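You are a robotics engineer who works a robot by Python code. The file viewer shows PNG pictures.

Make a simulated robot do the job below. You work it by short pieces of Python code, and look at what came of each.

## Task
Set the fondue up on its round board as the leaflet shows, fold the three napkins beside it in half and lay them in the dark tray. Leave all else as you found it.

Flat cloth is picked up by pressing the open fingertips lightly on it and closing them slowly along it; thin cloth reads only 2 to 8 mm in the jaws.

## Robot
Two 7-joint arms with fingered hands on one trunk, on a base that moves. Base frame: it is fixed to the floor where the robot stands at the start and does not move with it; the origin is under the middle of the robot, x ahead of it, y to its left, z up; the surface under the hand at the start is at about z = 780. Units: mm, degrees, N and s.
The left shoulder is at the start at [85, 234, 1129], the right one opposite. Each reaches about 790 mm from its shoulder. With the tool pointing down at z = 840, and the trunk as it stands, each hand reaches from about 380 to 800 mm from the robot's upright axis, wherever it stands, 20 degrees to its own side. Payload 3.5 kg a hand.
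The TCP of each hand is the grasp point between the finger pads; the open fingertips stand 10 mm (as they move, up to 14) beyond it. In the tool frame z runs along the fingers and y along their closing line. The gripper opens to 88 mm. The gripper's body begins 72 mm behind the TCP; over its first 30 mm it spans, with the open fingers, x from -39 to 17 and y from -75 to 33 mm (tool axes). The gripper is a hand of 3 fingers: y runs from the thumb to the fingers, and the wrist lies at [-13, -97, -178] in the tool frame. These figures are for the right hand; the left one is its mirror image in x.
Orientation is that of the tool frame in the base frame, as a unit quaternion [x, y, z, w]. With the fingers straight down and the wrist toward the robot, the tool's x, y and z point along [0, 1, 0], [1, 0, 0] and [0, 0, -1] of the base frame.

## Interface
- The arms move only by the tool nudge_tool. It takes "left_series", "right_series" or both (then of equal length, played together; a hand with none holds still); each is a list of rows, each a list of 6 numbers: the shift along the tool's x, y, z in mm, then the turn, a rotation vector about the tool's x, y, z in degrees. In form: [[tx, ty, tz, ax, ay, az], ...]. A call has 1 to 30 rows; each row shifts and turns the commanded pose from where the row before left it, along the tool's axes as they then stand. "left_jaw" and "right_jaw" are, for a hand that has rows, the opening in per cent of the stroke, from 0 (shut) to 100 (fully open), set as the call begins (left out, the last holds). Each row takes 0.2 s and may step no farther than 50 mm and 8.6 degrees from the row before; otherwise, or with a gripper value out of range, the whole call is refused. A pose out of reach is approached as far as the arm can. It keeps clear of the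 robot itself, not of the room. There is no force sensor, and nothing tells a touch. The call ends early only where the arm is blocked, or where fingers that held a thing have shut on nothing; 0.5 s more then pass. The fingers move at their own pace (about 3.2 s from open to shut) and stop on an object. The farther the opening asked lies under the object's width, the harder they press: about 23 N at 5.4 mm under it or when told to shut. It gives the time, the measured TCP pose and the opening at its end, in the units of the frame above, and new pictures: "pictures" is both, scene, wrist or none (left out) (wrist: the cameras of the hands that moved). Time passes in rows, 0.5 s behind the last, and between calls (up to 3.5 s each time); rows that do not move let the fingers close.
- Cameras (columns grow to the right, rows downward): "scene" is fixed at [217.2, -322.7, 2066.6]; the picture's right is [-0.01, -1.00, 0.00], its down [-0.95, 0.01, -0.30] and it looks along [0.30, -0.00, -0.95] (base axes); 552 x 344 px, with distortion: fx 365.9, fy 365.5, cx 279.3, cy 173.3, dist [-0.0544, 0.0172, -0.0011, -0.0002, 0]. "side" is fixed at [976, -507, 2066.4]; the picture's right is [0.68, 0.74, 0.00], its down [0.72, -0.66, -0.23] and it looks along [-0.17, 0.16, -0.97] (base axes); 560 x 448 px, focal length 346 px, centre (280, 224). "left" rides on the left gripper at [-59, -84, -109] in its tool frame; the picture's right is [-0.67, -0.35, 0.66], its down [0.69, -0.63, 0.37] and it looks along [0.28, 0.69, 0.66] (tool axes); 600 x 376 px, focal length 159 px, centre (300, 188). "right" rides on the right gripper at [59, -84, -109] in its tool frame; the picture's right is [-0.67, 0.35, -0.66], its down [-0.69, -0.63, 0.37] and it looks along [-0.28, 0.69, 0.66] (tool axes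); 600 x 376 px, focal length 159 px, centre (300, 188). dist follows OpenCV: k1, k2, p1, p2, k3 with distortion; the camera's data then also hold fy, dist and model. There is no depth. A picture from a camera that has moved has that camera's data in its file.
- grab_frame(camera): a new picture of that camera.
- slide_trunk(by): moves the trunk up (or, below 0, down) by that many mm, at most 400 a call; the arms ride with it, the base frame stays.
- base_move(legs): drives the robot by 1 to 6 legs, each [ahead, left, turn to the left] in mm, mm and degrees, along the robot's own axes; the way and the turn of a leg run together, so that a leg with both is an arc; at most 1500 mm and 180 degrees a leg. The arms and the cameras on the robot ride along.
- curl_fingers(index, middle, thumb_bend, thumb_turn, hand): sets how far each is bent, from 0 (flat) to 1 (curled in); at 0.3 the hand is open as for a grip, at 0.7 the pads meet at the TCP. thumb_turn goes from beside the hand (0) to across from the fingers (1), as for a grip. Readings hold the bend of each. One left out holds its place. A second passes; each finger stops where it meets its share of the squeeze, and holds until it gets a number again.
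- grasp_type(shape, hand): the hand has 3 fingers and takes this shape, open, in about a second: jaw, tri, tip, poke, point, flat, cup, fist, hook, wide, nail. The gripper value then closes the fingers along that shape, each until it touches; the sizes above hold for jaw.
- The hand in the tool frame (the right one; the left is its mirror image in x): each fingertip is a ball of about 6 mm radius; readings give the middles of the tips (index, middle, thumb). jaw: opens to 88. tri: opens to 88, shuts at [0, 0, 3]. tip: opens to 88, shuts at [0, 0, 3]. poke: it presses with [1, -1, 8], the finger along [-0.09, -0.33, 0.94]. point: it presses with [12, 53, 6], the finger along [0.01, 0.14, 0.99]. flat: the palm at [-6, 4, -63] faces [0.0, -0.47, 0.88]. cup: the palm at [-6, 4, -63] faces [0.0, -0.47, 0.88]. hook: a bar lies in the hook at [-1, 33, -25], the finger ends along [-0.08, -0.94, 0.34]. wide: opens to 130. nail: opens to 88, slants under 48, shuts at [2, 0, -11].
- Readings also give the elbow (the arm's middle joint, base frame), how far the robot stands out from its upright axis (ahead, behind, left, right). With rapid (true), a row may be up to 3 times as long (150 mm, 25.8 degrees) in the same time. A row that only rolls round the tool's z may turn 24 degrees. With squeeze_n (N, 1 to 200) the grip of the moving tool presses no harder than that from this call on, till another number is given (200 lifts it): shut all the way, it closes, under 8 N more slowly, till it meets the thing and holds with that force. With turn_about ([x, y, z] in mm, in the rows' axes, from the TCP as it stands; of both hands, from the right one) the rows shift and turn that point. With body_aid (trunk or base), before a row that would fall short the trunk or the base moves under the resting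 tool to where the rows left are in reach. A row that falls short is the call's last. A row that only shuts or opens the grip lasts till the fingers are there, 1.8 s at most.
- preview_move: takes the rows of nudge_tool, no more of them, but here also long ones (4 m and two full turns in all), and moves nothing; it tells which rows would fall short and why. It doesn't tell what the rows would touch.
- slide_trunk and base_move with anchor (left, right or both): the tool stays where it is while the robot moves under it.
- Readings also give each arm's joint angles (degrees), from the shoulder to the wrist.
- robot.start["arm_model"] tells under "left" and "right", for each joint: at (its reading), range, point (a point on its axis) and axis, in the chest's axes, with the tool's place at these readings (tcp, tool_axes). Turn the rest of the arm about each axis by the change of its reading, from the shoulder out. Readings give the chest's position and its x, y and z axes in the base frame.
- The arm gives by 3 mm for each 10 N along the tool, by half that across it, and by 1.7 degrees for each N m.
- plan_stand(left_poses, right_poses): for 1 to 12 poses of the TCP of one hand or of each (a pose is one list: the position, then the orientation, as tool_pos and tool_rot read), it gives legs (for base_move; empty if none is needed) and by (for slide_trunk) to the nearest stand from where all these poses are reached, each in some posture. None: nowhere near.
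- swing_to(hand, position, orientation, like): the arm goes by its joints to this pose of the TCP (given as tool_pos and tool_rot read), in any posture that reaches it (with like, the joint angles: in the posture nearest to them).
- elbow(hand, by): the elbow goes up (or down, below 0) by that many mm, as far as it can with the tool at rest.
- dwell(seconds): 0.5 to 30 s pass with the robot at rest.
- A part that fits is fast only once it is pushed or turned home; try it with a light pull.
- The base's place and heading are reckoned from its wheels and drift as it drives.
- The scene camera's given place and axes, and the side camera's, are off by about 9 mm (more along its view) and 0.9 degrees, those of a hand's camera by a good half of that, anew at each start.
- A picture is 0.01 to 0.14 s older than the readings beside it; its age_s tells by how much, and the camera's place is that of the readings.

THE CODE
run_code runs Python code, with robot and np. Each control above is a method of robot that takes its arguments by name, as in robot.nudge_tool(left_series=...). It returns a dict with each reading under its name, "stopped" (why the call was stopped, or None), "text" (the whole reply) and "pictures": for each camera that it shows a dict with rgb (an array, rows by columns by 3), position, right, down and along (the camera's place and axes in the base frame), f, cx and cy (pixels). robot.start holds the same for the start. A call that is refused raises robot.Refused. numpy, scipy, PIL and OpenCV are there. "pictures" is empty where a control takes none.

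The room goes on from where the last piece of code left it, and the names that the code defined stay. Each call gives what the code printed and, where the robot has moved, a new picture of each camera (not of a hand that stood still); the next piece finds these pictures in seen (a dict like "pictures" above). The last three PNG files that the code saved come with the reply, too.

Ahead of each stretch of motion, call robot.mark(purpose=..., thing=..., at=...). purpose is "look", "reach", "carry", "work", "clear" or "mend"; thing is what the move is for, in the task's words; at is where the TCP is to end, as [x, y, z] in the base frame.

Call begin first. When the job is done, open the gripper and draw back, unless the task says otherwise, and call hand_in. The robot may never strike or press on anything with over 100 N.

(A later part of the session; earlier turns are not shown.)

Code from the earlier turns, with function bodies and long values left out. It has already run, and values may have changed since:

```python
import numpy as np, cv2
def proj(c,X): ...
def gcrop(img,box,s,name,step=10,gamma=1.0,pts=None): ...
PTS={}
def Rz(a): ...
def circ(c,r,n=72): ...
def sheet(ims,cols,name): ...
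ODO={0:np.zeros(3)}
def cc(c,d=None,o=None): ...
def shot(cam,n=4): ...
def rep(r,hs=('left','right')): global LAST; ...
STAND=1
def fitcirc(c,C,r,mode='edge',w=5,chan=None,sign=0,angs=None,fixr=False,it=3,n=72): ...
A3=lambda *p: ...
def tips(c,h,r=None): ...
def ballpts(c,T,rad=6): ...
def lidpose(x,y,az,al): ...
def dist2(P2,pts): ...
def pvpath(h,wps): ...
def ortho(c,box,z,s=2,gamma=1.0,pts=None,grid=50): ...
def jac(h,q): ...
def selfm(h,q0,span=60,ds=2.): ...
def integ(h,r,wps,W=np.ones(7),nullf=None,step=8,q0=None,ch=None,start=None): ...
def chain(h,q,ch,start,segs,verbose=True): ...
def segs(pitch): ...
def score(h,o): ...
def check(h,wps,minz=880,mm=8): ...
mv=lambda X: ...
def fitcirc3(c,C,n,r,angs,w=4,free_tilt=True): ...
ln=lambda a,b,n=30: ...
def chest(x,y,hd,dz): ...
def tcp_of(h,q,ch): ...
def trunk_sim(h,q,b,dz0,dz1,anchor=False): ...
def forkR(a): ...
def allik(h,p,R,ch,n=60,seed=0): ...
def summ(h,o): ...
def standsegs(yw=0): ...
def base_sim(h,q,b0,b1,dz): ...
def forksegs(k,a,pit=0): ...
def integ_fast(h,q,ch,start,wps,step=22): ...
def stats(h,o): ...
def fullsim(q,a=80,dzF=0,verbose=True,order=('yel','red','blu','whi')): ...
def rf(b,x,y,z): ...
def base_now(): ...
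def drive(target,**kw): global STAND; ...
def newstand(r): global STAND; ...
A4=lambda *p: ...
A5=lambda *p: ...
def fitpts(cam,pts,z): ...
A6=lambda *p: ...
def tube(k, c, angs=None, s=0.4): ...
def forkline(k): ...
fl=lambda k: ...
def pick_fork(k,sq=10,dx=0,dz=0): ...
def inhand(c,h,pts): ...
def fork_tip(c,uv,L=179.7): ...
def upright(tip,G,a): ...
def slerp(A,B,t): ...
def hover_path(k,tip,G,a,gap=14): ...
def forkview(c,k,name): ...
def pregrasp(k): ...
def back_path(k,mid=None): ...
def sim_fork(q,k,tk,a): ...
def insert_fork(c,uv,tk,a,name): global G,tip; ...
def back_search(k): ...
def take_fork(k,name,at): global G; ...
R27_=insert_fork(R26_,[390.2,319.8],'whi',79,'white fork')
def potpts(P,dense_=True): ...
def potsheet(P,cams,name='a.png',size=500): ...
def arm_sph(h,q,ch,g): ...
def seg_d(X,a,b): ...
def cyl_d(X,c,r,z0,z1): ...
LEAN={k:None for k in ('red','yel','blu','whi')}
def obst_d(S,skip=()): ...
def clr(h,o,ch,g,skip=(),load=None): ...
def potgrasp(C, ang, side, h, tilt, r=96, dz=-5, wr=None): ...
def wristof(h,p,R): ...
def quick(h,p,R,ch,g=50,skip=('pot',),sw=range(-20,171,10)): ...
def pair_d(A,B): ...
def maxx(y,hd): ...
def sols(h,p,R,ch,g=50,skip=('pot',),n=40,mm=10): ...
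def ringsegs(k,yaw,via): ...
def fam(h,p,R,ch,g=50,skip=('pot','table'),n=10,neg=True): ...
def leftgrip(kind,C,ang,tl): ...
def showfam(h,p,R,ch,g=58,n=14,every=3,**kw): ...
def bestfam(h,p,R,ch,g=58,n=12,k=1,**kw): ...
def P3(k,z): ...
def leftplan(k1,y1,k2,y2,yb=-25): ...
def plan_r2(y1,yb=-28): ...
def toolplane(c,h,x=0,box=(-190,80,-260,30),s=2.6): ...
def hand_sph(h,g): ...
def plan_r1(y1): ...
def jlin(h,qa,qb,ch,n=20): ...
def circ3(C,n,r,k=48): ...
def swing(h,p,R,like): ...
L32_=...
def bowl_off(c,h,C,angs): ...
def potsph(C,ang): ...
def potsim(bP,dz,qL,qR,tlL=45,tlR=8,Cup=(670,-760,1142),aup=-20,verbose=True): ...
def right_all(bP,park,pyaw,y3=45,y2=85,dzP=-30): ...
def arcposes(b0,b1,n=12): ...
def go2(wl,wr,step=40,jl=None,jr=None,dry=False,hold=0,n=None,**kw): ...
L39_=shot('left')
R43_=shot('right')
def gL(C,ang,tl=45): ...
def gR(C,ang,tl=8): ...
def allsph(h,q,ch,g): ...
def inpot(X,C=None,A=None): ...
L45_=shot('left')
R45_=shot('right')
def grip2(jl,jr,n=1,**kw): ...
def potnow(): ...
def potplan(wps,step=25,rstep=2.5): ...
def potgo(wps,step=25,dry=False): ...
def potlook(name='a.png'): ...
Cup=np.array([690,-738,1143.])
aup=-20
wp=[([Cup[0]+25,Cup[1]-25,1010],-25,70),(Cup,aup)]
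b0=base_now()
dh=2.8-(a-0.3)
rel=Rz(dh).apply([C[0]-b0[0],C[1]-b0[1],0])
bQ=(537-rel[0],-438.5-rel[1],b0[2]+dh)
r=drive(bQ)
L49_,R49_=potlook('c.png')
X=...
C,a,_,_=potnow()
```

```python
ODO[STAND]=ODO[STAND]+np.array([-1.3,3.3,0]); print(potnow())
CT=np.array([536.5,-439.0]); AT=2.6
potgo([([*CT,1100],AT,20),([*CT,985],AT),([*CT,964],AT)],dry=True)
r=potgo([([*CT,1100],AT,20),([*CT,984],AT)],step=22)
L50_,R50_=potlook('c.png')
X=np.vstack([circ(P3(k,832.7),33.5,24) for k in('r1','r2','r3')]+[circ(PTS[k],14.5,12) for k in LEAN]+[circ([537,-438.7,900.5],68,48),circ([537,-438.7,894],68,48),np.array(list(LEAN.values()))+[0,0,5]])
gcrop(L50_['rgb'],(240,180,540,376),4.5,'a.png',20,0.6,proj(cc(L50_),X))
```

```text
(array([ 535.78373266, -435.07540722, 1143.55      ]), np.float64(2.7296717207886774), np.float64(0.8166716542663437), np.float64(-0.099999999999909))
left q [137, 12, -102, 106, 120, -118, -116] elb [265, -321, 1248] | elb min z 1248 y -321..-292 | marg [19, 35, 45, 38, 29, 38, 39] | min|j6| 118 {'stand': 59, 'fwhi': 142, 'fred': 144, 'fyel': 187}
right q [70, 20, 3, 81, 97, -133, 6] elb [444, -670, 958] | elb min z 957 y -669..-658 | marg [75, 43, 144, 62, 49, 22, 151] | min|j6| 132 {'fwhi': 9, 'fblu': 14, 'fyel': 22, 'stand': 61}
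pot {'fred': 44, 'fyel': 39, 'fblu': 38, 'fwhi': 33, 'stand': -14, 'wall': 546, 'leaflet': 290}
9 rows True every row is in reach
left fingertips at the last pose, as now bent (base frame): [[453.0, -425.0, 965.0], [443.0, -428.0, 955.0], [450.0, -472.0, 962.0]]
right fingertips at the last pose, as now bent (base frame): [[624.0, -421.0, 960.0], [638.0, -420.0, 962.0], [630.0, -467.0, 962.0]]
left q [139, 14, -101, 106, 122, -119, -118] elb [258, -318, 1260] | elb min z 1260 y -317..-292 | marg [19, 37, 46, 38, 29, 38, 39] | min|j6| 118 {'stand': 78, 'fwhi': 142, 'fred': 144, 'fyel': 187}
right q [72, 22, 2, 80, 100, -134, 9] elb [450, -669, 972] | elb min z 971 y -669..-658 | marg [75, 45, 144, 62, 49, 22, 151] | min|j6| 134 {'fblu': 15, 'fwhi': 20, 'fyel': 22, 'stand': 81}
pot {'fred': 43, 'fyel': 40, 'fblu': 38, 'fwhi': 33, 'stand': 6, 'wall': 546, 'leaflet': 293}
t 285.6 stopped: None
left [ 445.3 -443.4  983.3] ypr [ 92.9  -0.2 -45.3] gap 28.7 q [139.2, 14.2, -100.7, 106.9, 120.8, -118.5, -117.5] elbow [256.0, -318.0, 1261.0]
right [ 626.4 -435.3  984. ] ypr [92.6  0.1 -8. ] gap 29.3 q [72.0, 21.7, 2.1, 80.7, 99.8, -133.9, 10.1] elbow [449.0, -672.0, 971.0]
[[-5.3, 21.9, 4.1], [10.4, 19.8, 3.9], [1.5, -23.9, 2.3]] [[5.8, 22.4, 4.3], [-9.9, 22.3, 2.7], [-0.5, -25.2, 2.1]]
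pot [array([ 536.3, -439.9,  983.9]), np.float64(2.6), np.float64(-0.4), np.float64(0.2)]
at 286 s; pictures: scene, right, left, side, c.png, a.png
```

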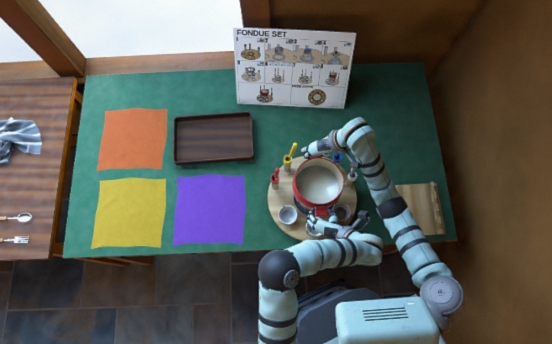

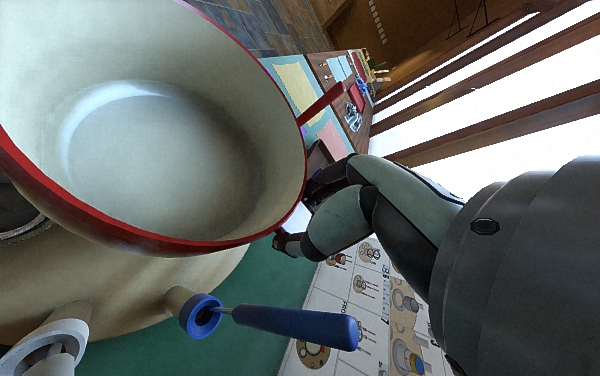

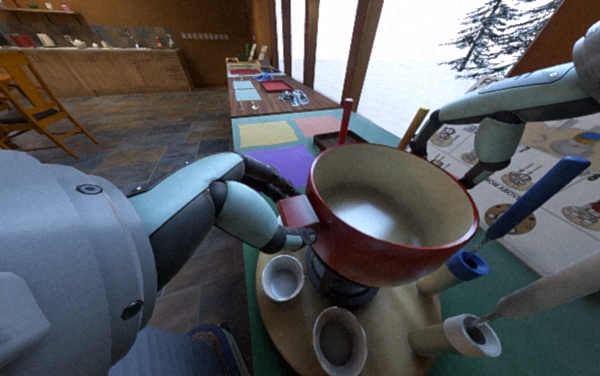

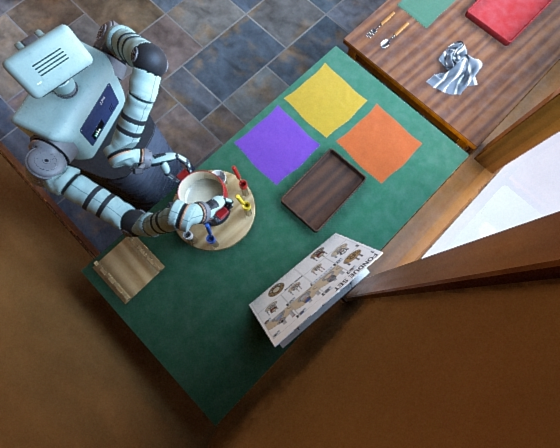

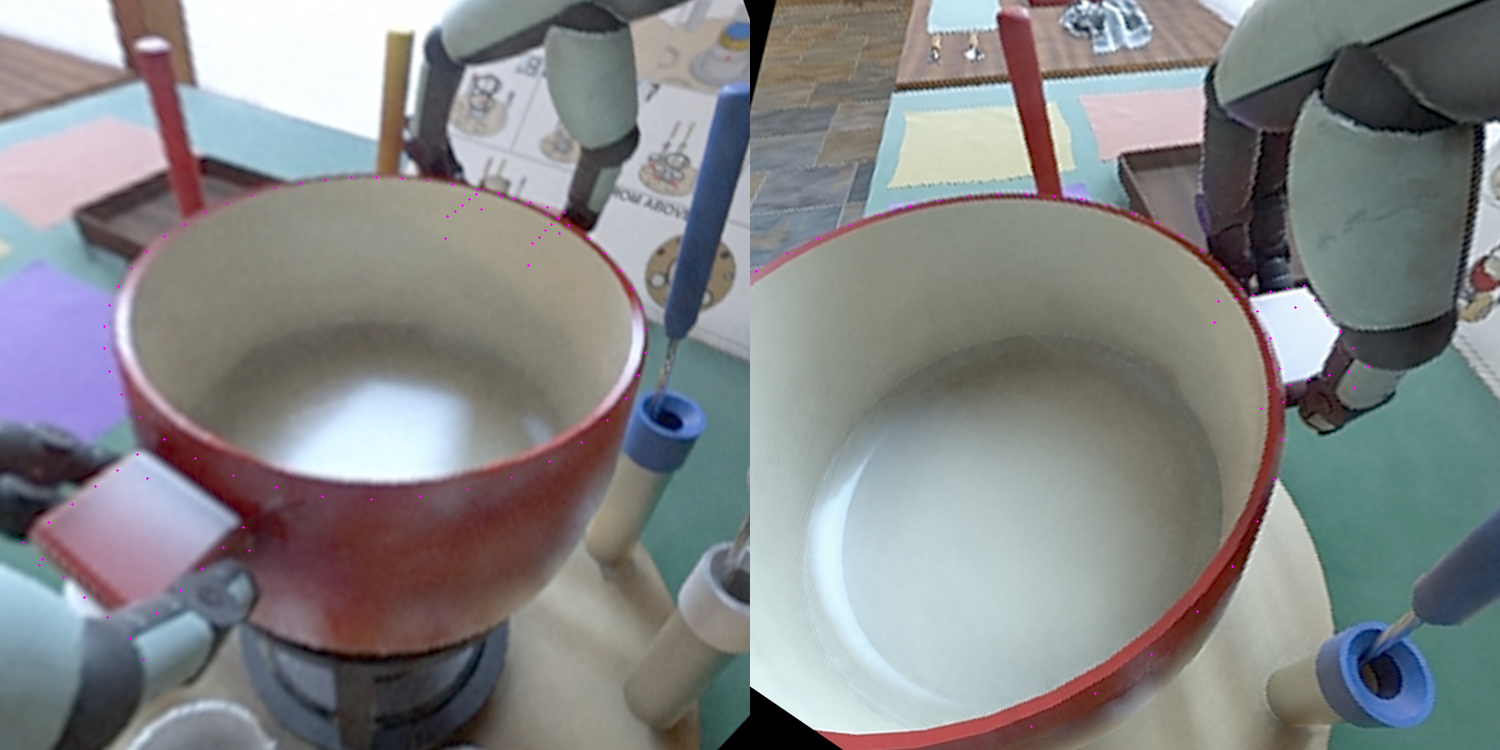

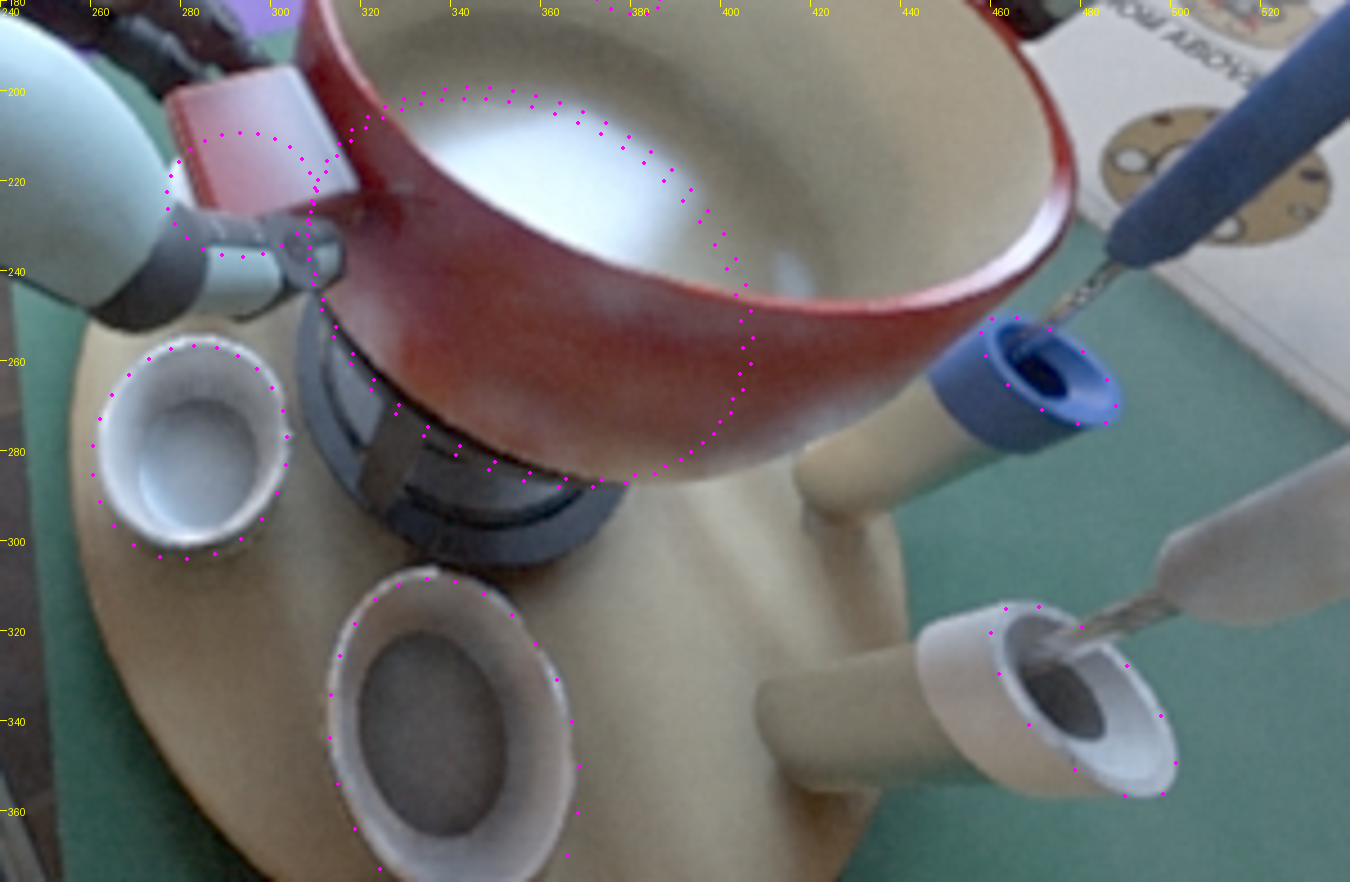

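```python
def potgo2(wps,step):
    rows,HP,poses=potplan(wps,step)
    r=robot.nudge_tool(left_series=rows['left'],right_series=rows['right']); rep(r); print(r['left_fingertips'],r['right_fingertips']); print('pot',[np.round(x,1) for x in potnow()]); return r
def rimfit(c,g=None):
    C,a,_,_=potnow(); out=[]
    Cc,rr,uv,qq=fitcirc(c,[C[0],C[1],C[2]+872-852.2],72,w=3,chan=[1,-1,0],sign=1,n=72); print('rim',c['name'],(Cc-C).round(1),round(rr,2),qq); return Cc,rr
rimfit(L50_); rimfit(R50_)
r=potgo2([([536.6,-439.2,977],AT,3),([536.6,-439.2,967],AT)],7)
L51_,R51_=potlook('c.png'); rimfit(L51_); rimfit(R51_)
sheet([gcrop(c['rgb'],(260,170,400,290),5,None,20,0.6) for c in (L50_,L51_)]+[gcrop(c['rgb'],(240,160,380,280),5,None,20,0.6) for c in (R50_,R51_)],2,'a.png')
```

```text
rim left [ 1.9 -0.  19.8] 71.97 (72, 0.48)
rim right [ 0.1 -0.5 19.8] 72.13 (52, 0.1)
t 286.7 stopped: None
left [ 446.4 -442.7  966.6] ypr [ 93.   -0.4 -44.8] gap 28.7 q [137.4, 13.0, -101.6, 106.4, 119.3, -117.8, -116.9] elbow [262.0, -319.0, 1251.0]
right [ 627.6 -434.6  966.8] ypr [93.4  0.  -8.1] gap 29.3 q [70.2, 20.8, 2.4, 80.7, 97.5, -132.1, 6.8] elbow [444.0, -672.0, 960.0]
[[-5.3, 21.9, 4.1], [10.4, 19.8, 3.9], [1.5, -23.9, 2.3]] [[3.6, 21.9, 4.5], [-9.9, 22.3, 2.7], [0.4, -25.5, 2.3]]
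pot [array([ 537.5, -439.2,  967. ]), np.float64(2.6), np.float64(-0.3), np.float64(-0.3)]
rim left [ 1.8  0.  19.8] 71.78 (72, 0.32)
rim right [-0.2 -0.2 19.8] 72.25 (52, 0.13)
at 287 s; pictures: scene, right, left, side, c.png, a.png
```

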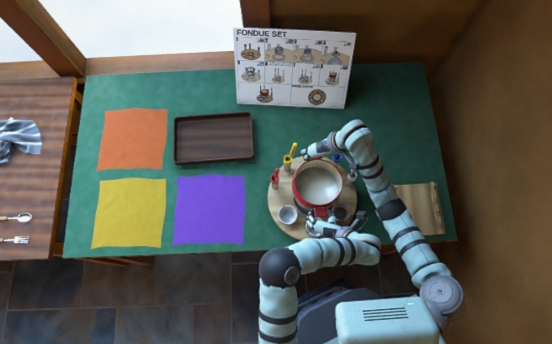

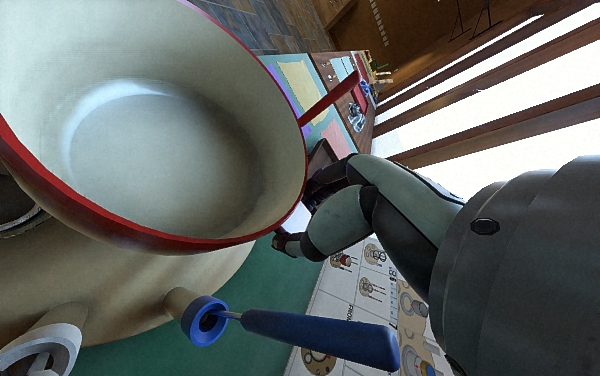

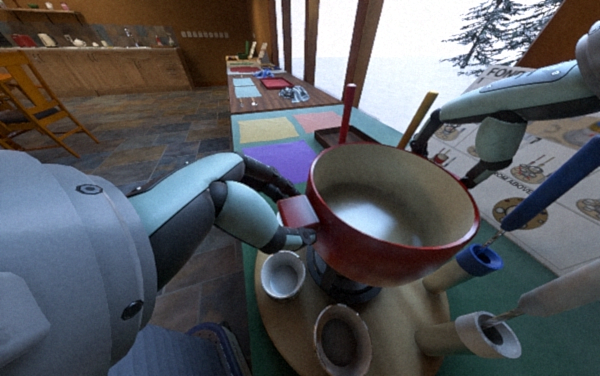

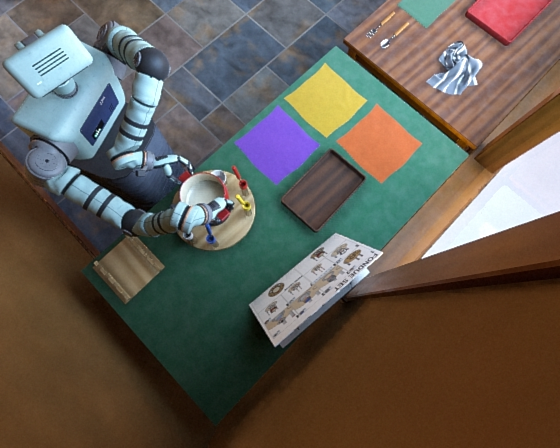

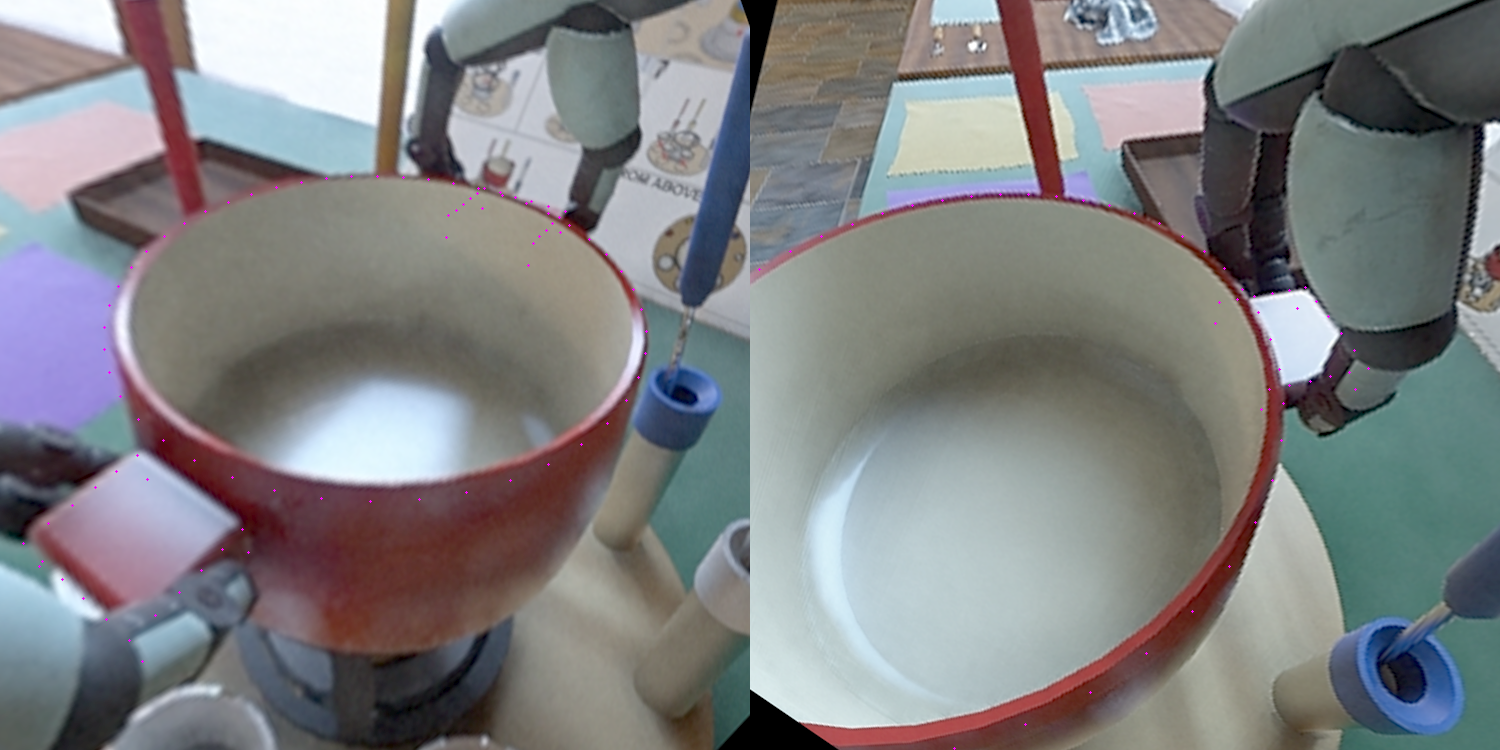

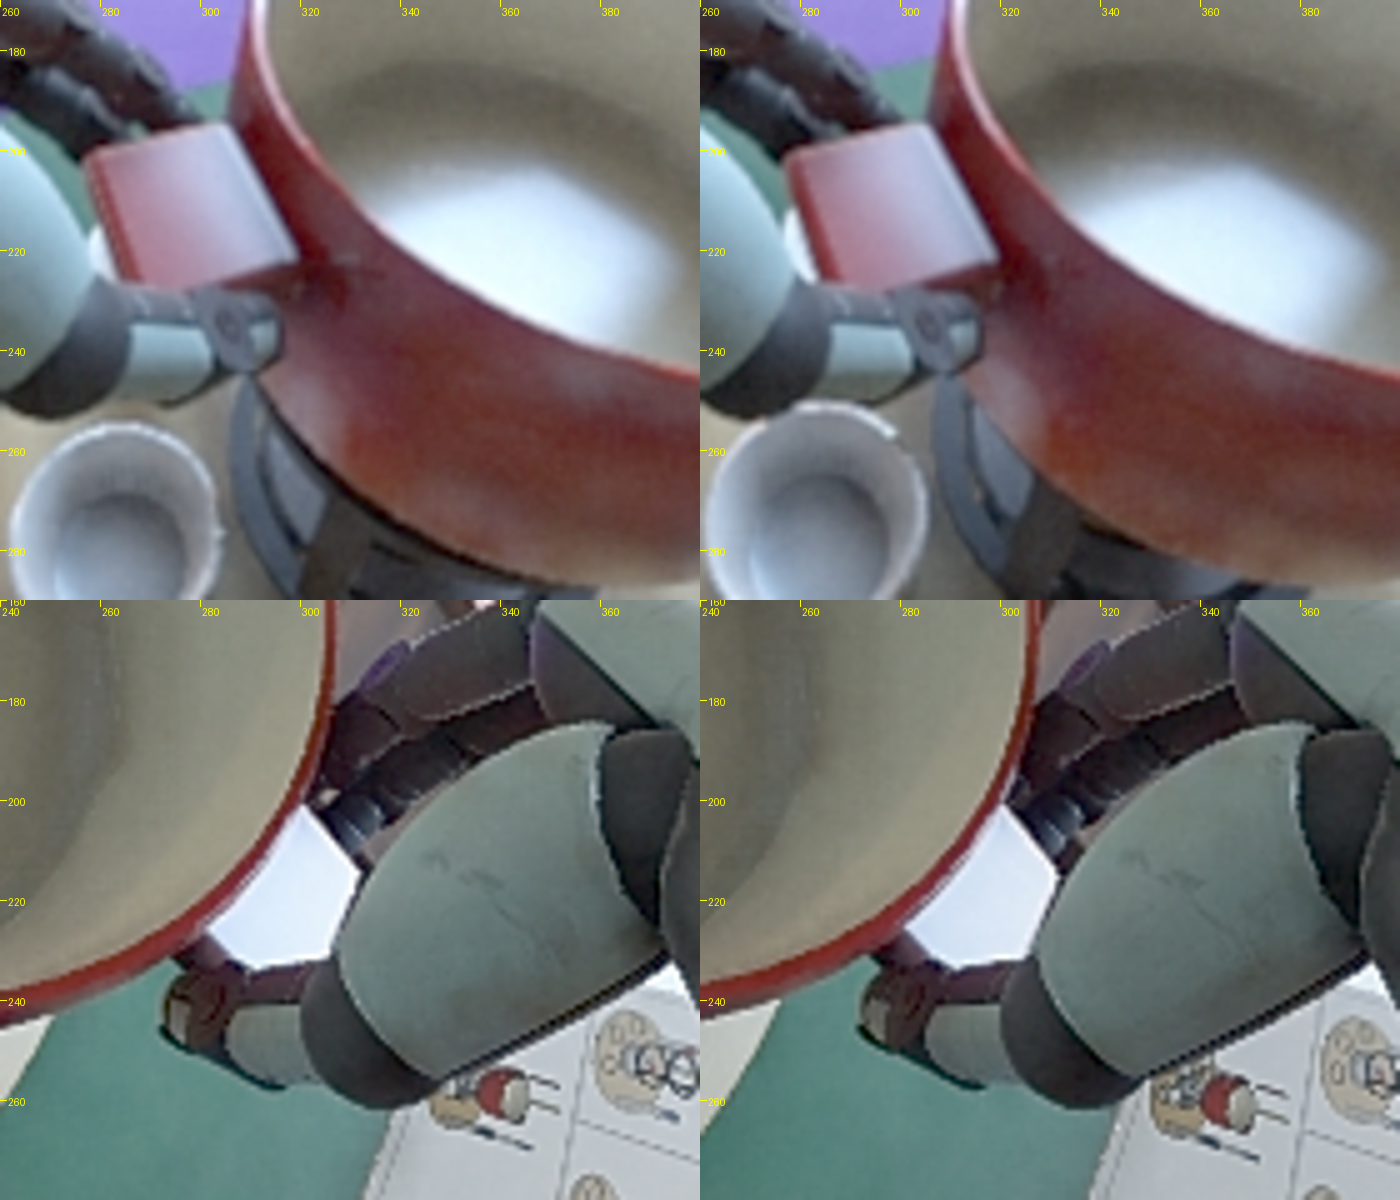

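```python
r=potgo2([([537.0,-439.2,963],AT)],4)
L52_,R52_=potlook('c.png'); rimfit(L52_); rimfit(R52_)
sheet([gcrop(c['rgb'],(260,170,400,290),5,None,20,0.6) for c in (L51_,L52_)]+[gcrop(c['rgb'],(240,160,380,280),5,None,20,0.6) for c in (R51_,R52_)],2,'a.png')
```

```text
t 287.7 stopped: None
left [ 444.7 -442.4  963.1] ypr [ 93.   -0.2 -45.3] gap 29.0 q [137.3, 12.4, -102.2, 106.6, 118.8, -117.7, -115.9] elbow [263.0, -321.0, 1249.0]
right [ 626.1 -434.3  964.5] ypr [92.8 -0.3 -7.9] gap 29.3 q [69.8, 20.7, 2.1, 80.8, 97.0, -131.8, 7.3] elbow [444.0, -672.0, 959.0]
[[-5.3, 21.9, 4.1], [9.3, 18.6, 2.7], [0.3, -23.8, 1.8]] [[4.8, 21.7, 4.6], [-9.9, 22.3, 2.7], [-0.9, -25.0, 2.3]]
pot [array([ 535.9, -438.9,  964. ]), np.float64(2.6), np.float64(0.0), np.float64(0.9)]
rim left [ 3.2 -0.2 19.8] 71.88 (71, 0.47)
rim right [ 0.7 -0.3 19.8] 71.74 (52, 0.1)
at 288 s; pictures: scene, left, side, c.png, a.png
```

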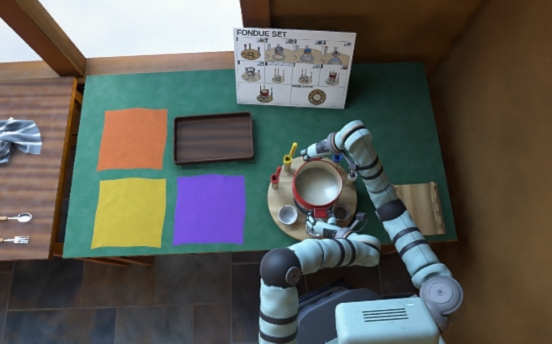

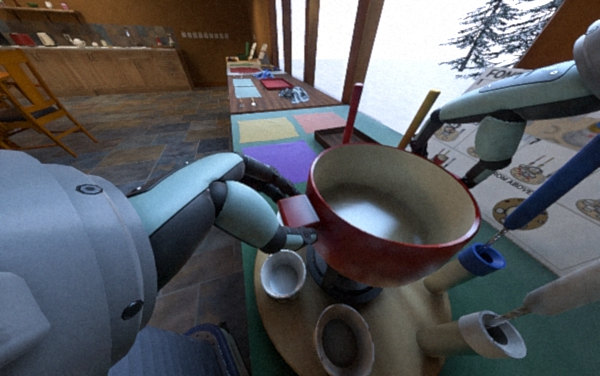

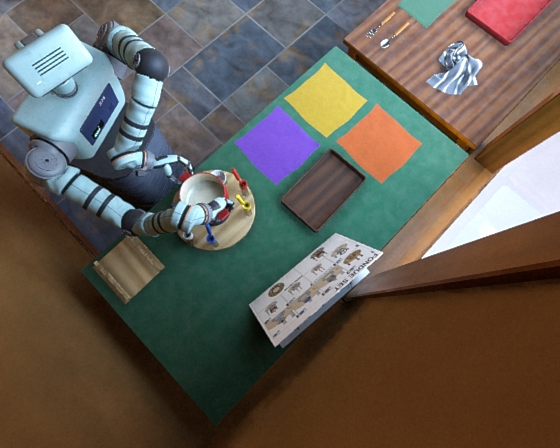

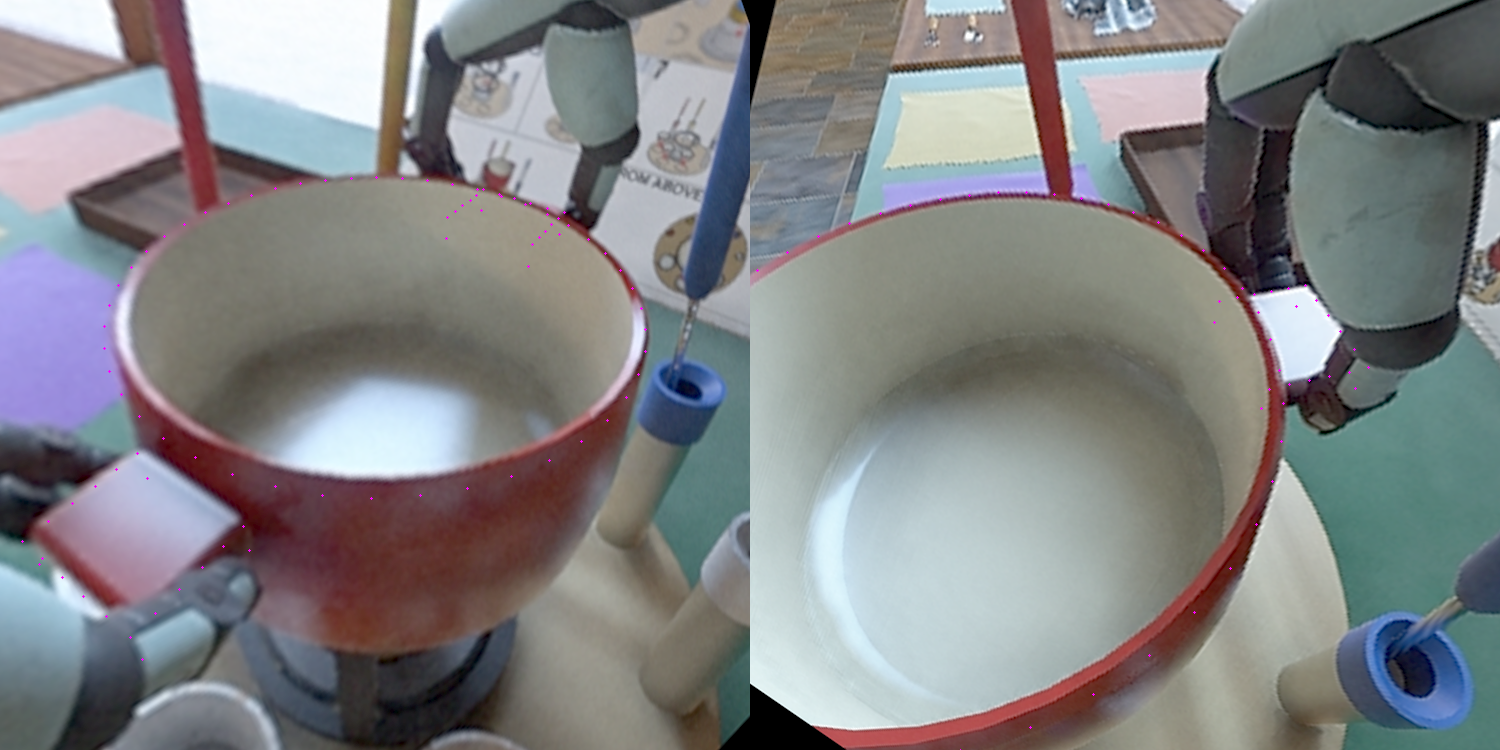

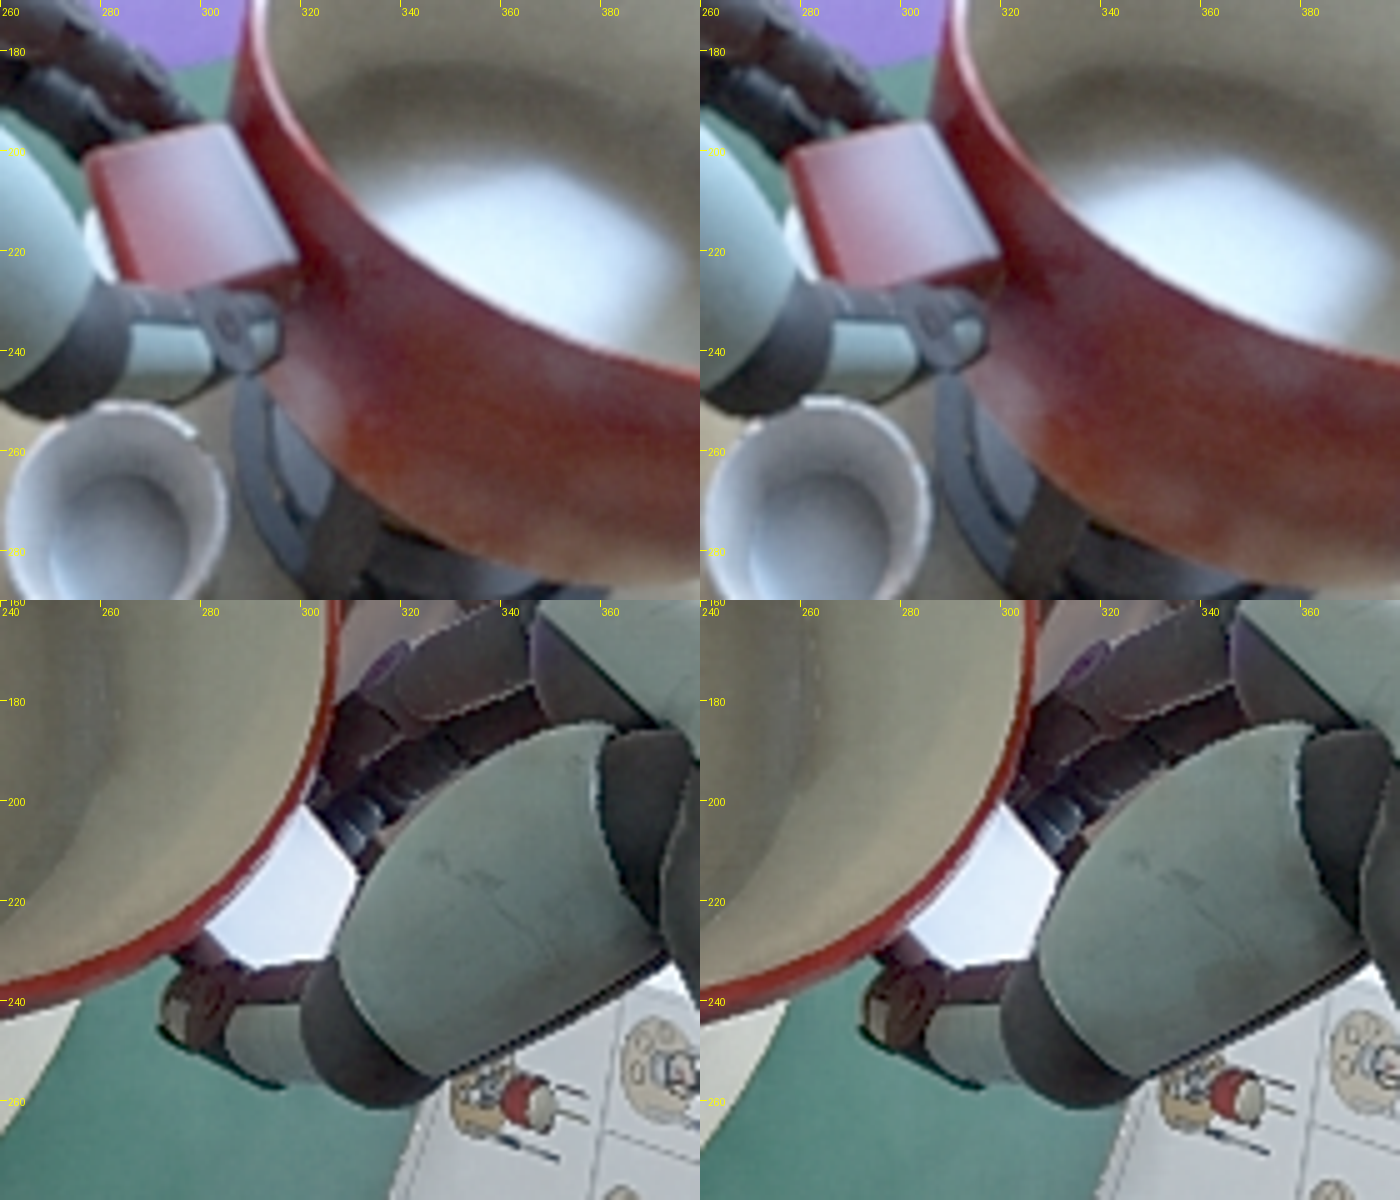

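```python
robot.mark(purpose='clear',thing='pot',at=[610,-435,1100])
r=grip2(54,52)
L53_,R53_=potlook('c.png'); rimfit(L53_); rimfit(R53_)
```

```text
t 289.3 stopped: None
left [ 444.6 -442.5  963.1] ypr [ 93.    0.2 -45.2] gap 54.8 q [137.4, 12.3, -102.3, 106.5, 119.0, -117.9, -116.0] elbow [263.0, -322.0, 1249.0]
right [ 626.8 -435.1  962.8] ypr [92.8 -0.3 -7.8] gap 54.2 q [69.7, 20.7, 2.2, 80.7, 96.8, -131.6, 6.9] elbow [443.0, -673.0, 958.0]
[[-5.6, 33.5, 4.4], [9.8, 34.8, 3.8], [-0.7, -34.3, 3.0]] [[5.4, 31.9, 3.7], [-9.6, 31.9, 3.7], [0.0, -32.9, 3.0]]
rim left [ 4.   0.7 19.8] 72.41 (72, 0.46)
rim right [ 0.2  0.5 19.8] 72.66 (52, 0.11)
at 289 s; pictures: scene, right, left, side, c.png
```

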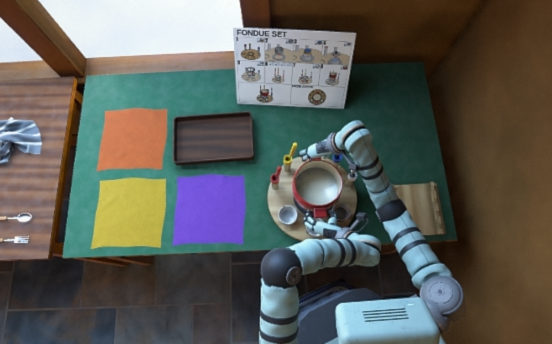

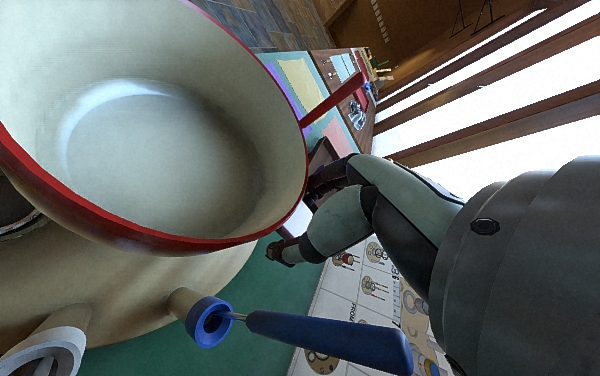

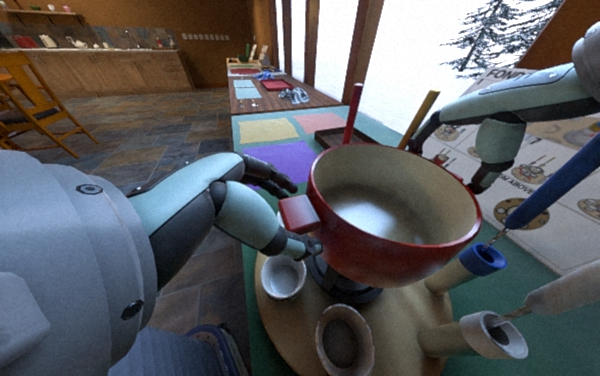

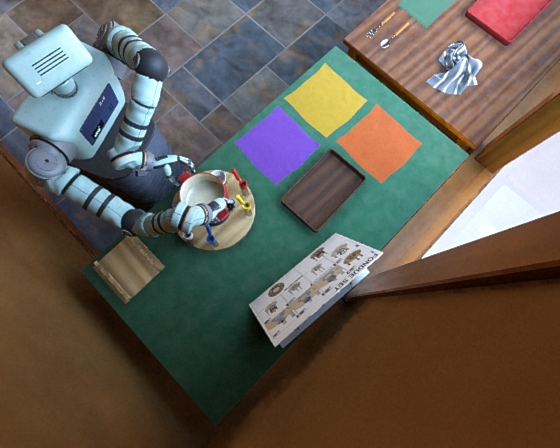

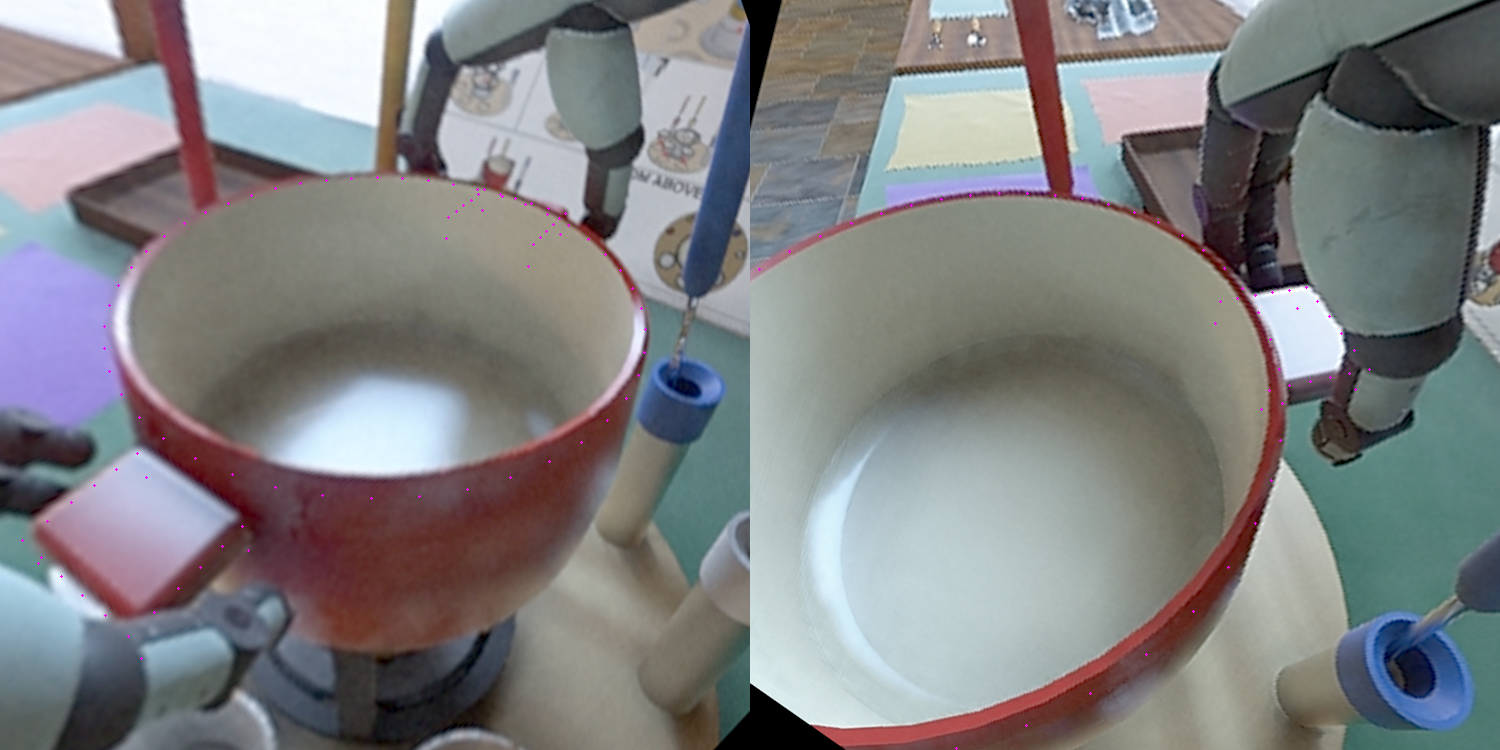

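```python
C54_=shot('scene',10); S54_=shot('side',10)
a=ortho(C54_,(330,950,-280,420),781,1.35,0.8,grid=50); b=ortho(S54_,(330,950,-280,420),781,1.35,0.8,grid=50); sheet([a,b],2,'a.png')
a=ortho(C54_,(650,900,-260,110),810,3,0.5,grid=20); b=ortho(S54_,(650,900,-260,110),810,3,0.5,grid=20); sheet([a,b],1,'b.png')
print({k:PTS[k].round(1).tolist() for k in PTS if k[:2] in('pu','ye','or','tr')})
```

```text
{'orFL': [900.7, 368.8, 781.1], 'orFR': [905.1, 119.5, 780.8], 'orNR': [653.2, 118.1, 780.9], 'orNL': [649.4, 366.7, 781.3], 'yeFR': [617.1, 100.0, 781.0], 'yeNR': [363.3, 97.3, 781.5], 'yeNL': [360.0, 349.5, 780.9], 'puFL': [621.7, 58.8, 781.8], 'puFR': [626.2, -190.5, 780.9], 'puNR': [374.7, -191.7, 781.1], 'puNL': [370.1, 57.5, 780.9], 'yel': [642.9, -350.1, 909.8], 'yeFL': [611.7, 350.2, 780.9]}
at 289 s; pictures: a.png, b.png
```

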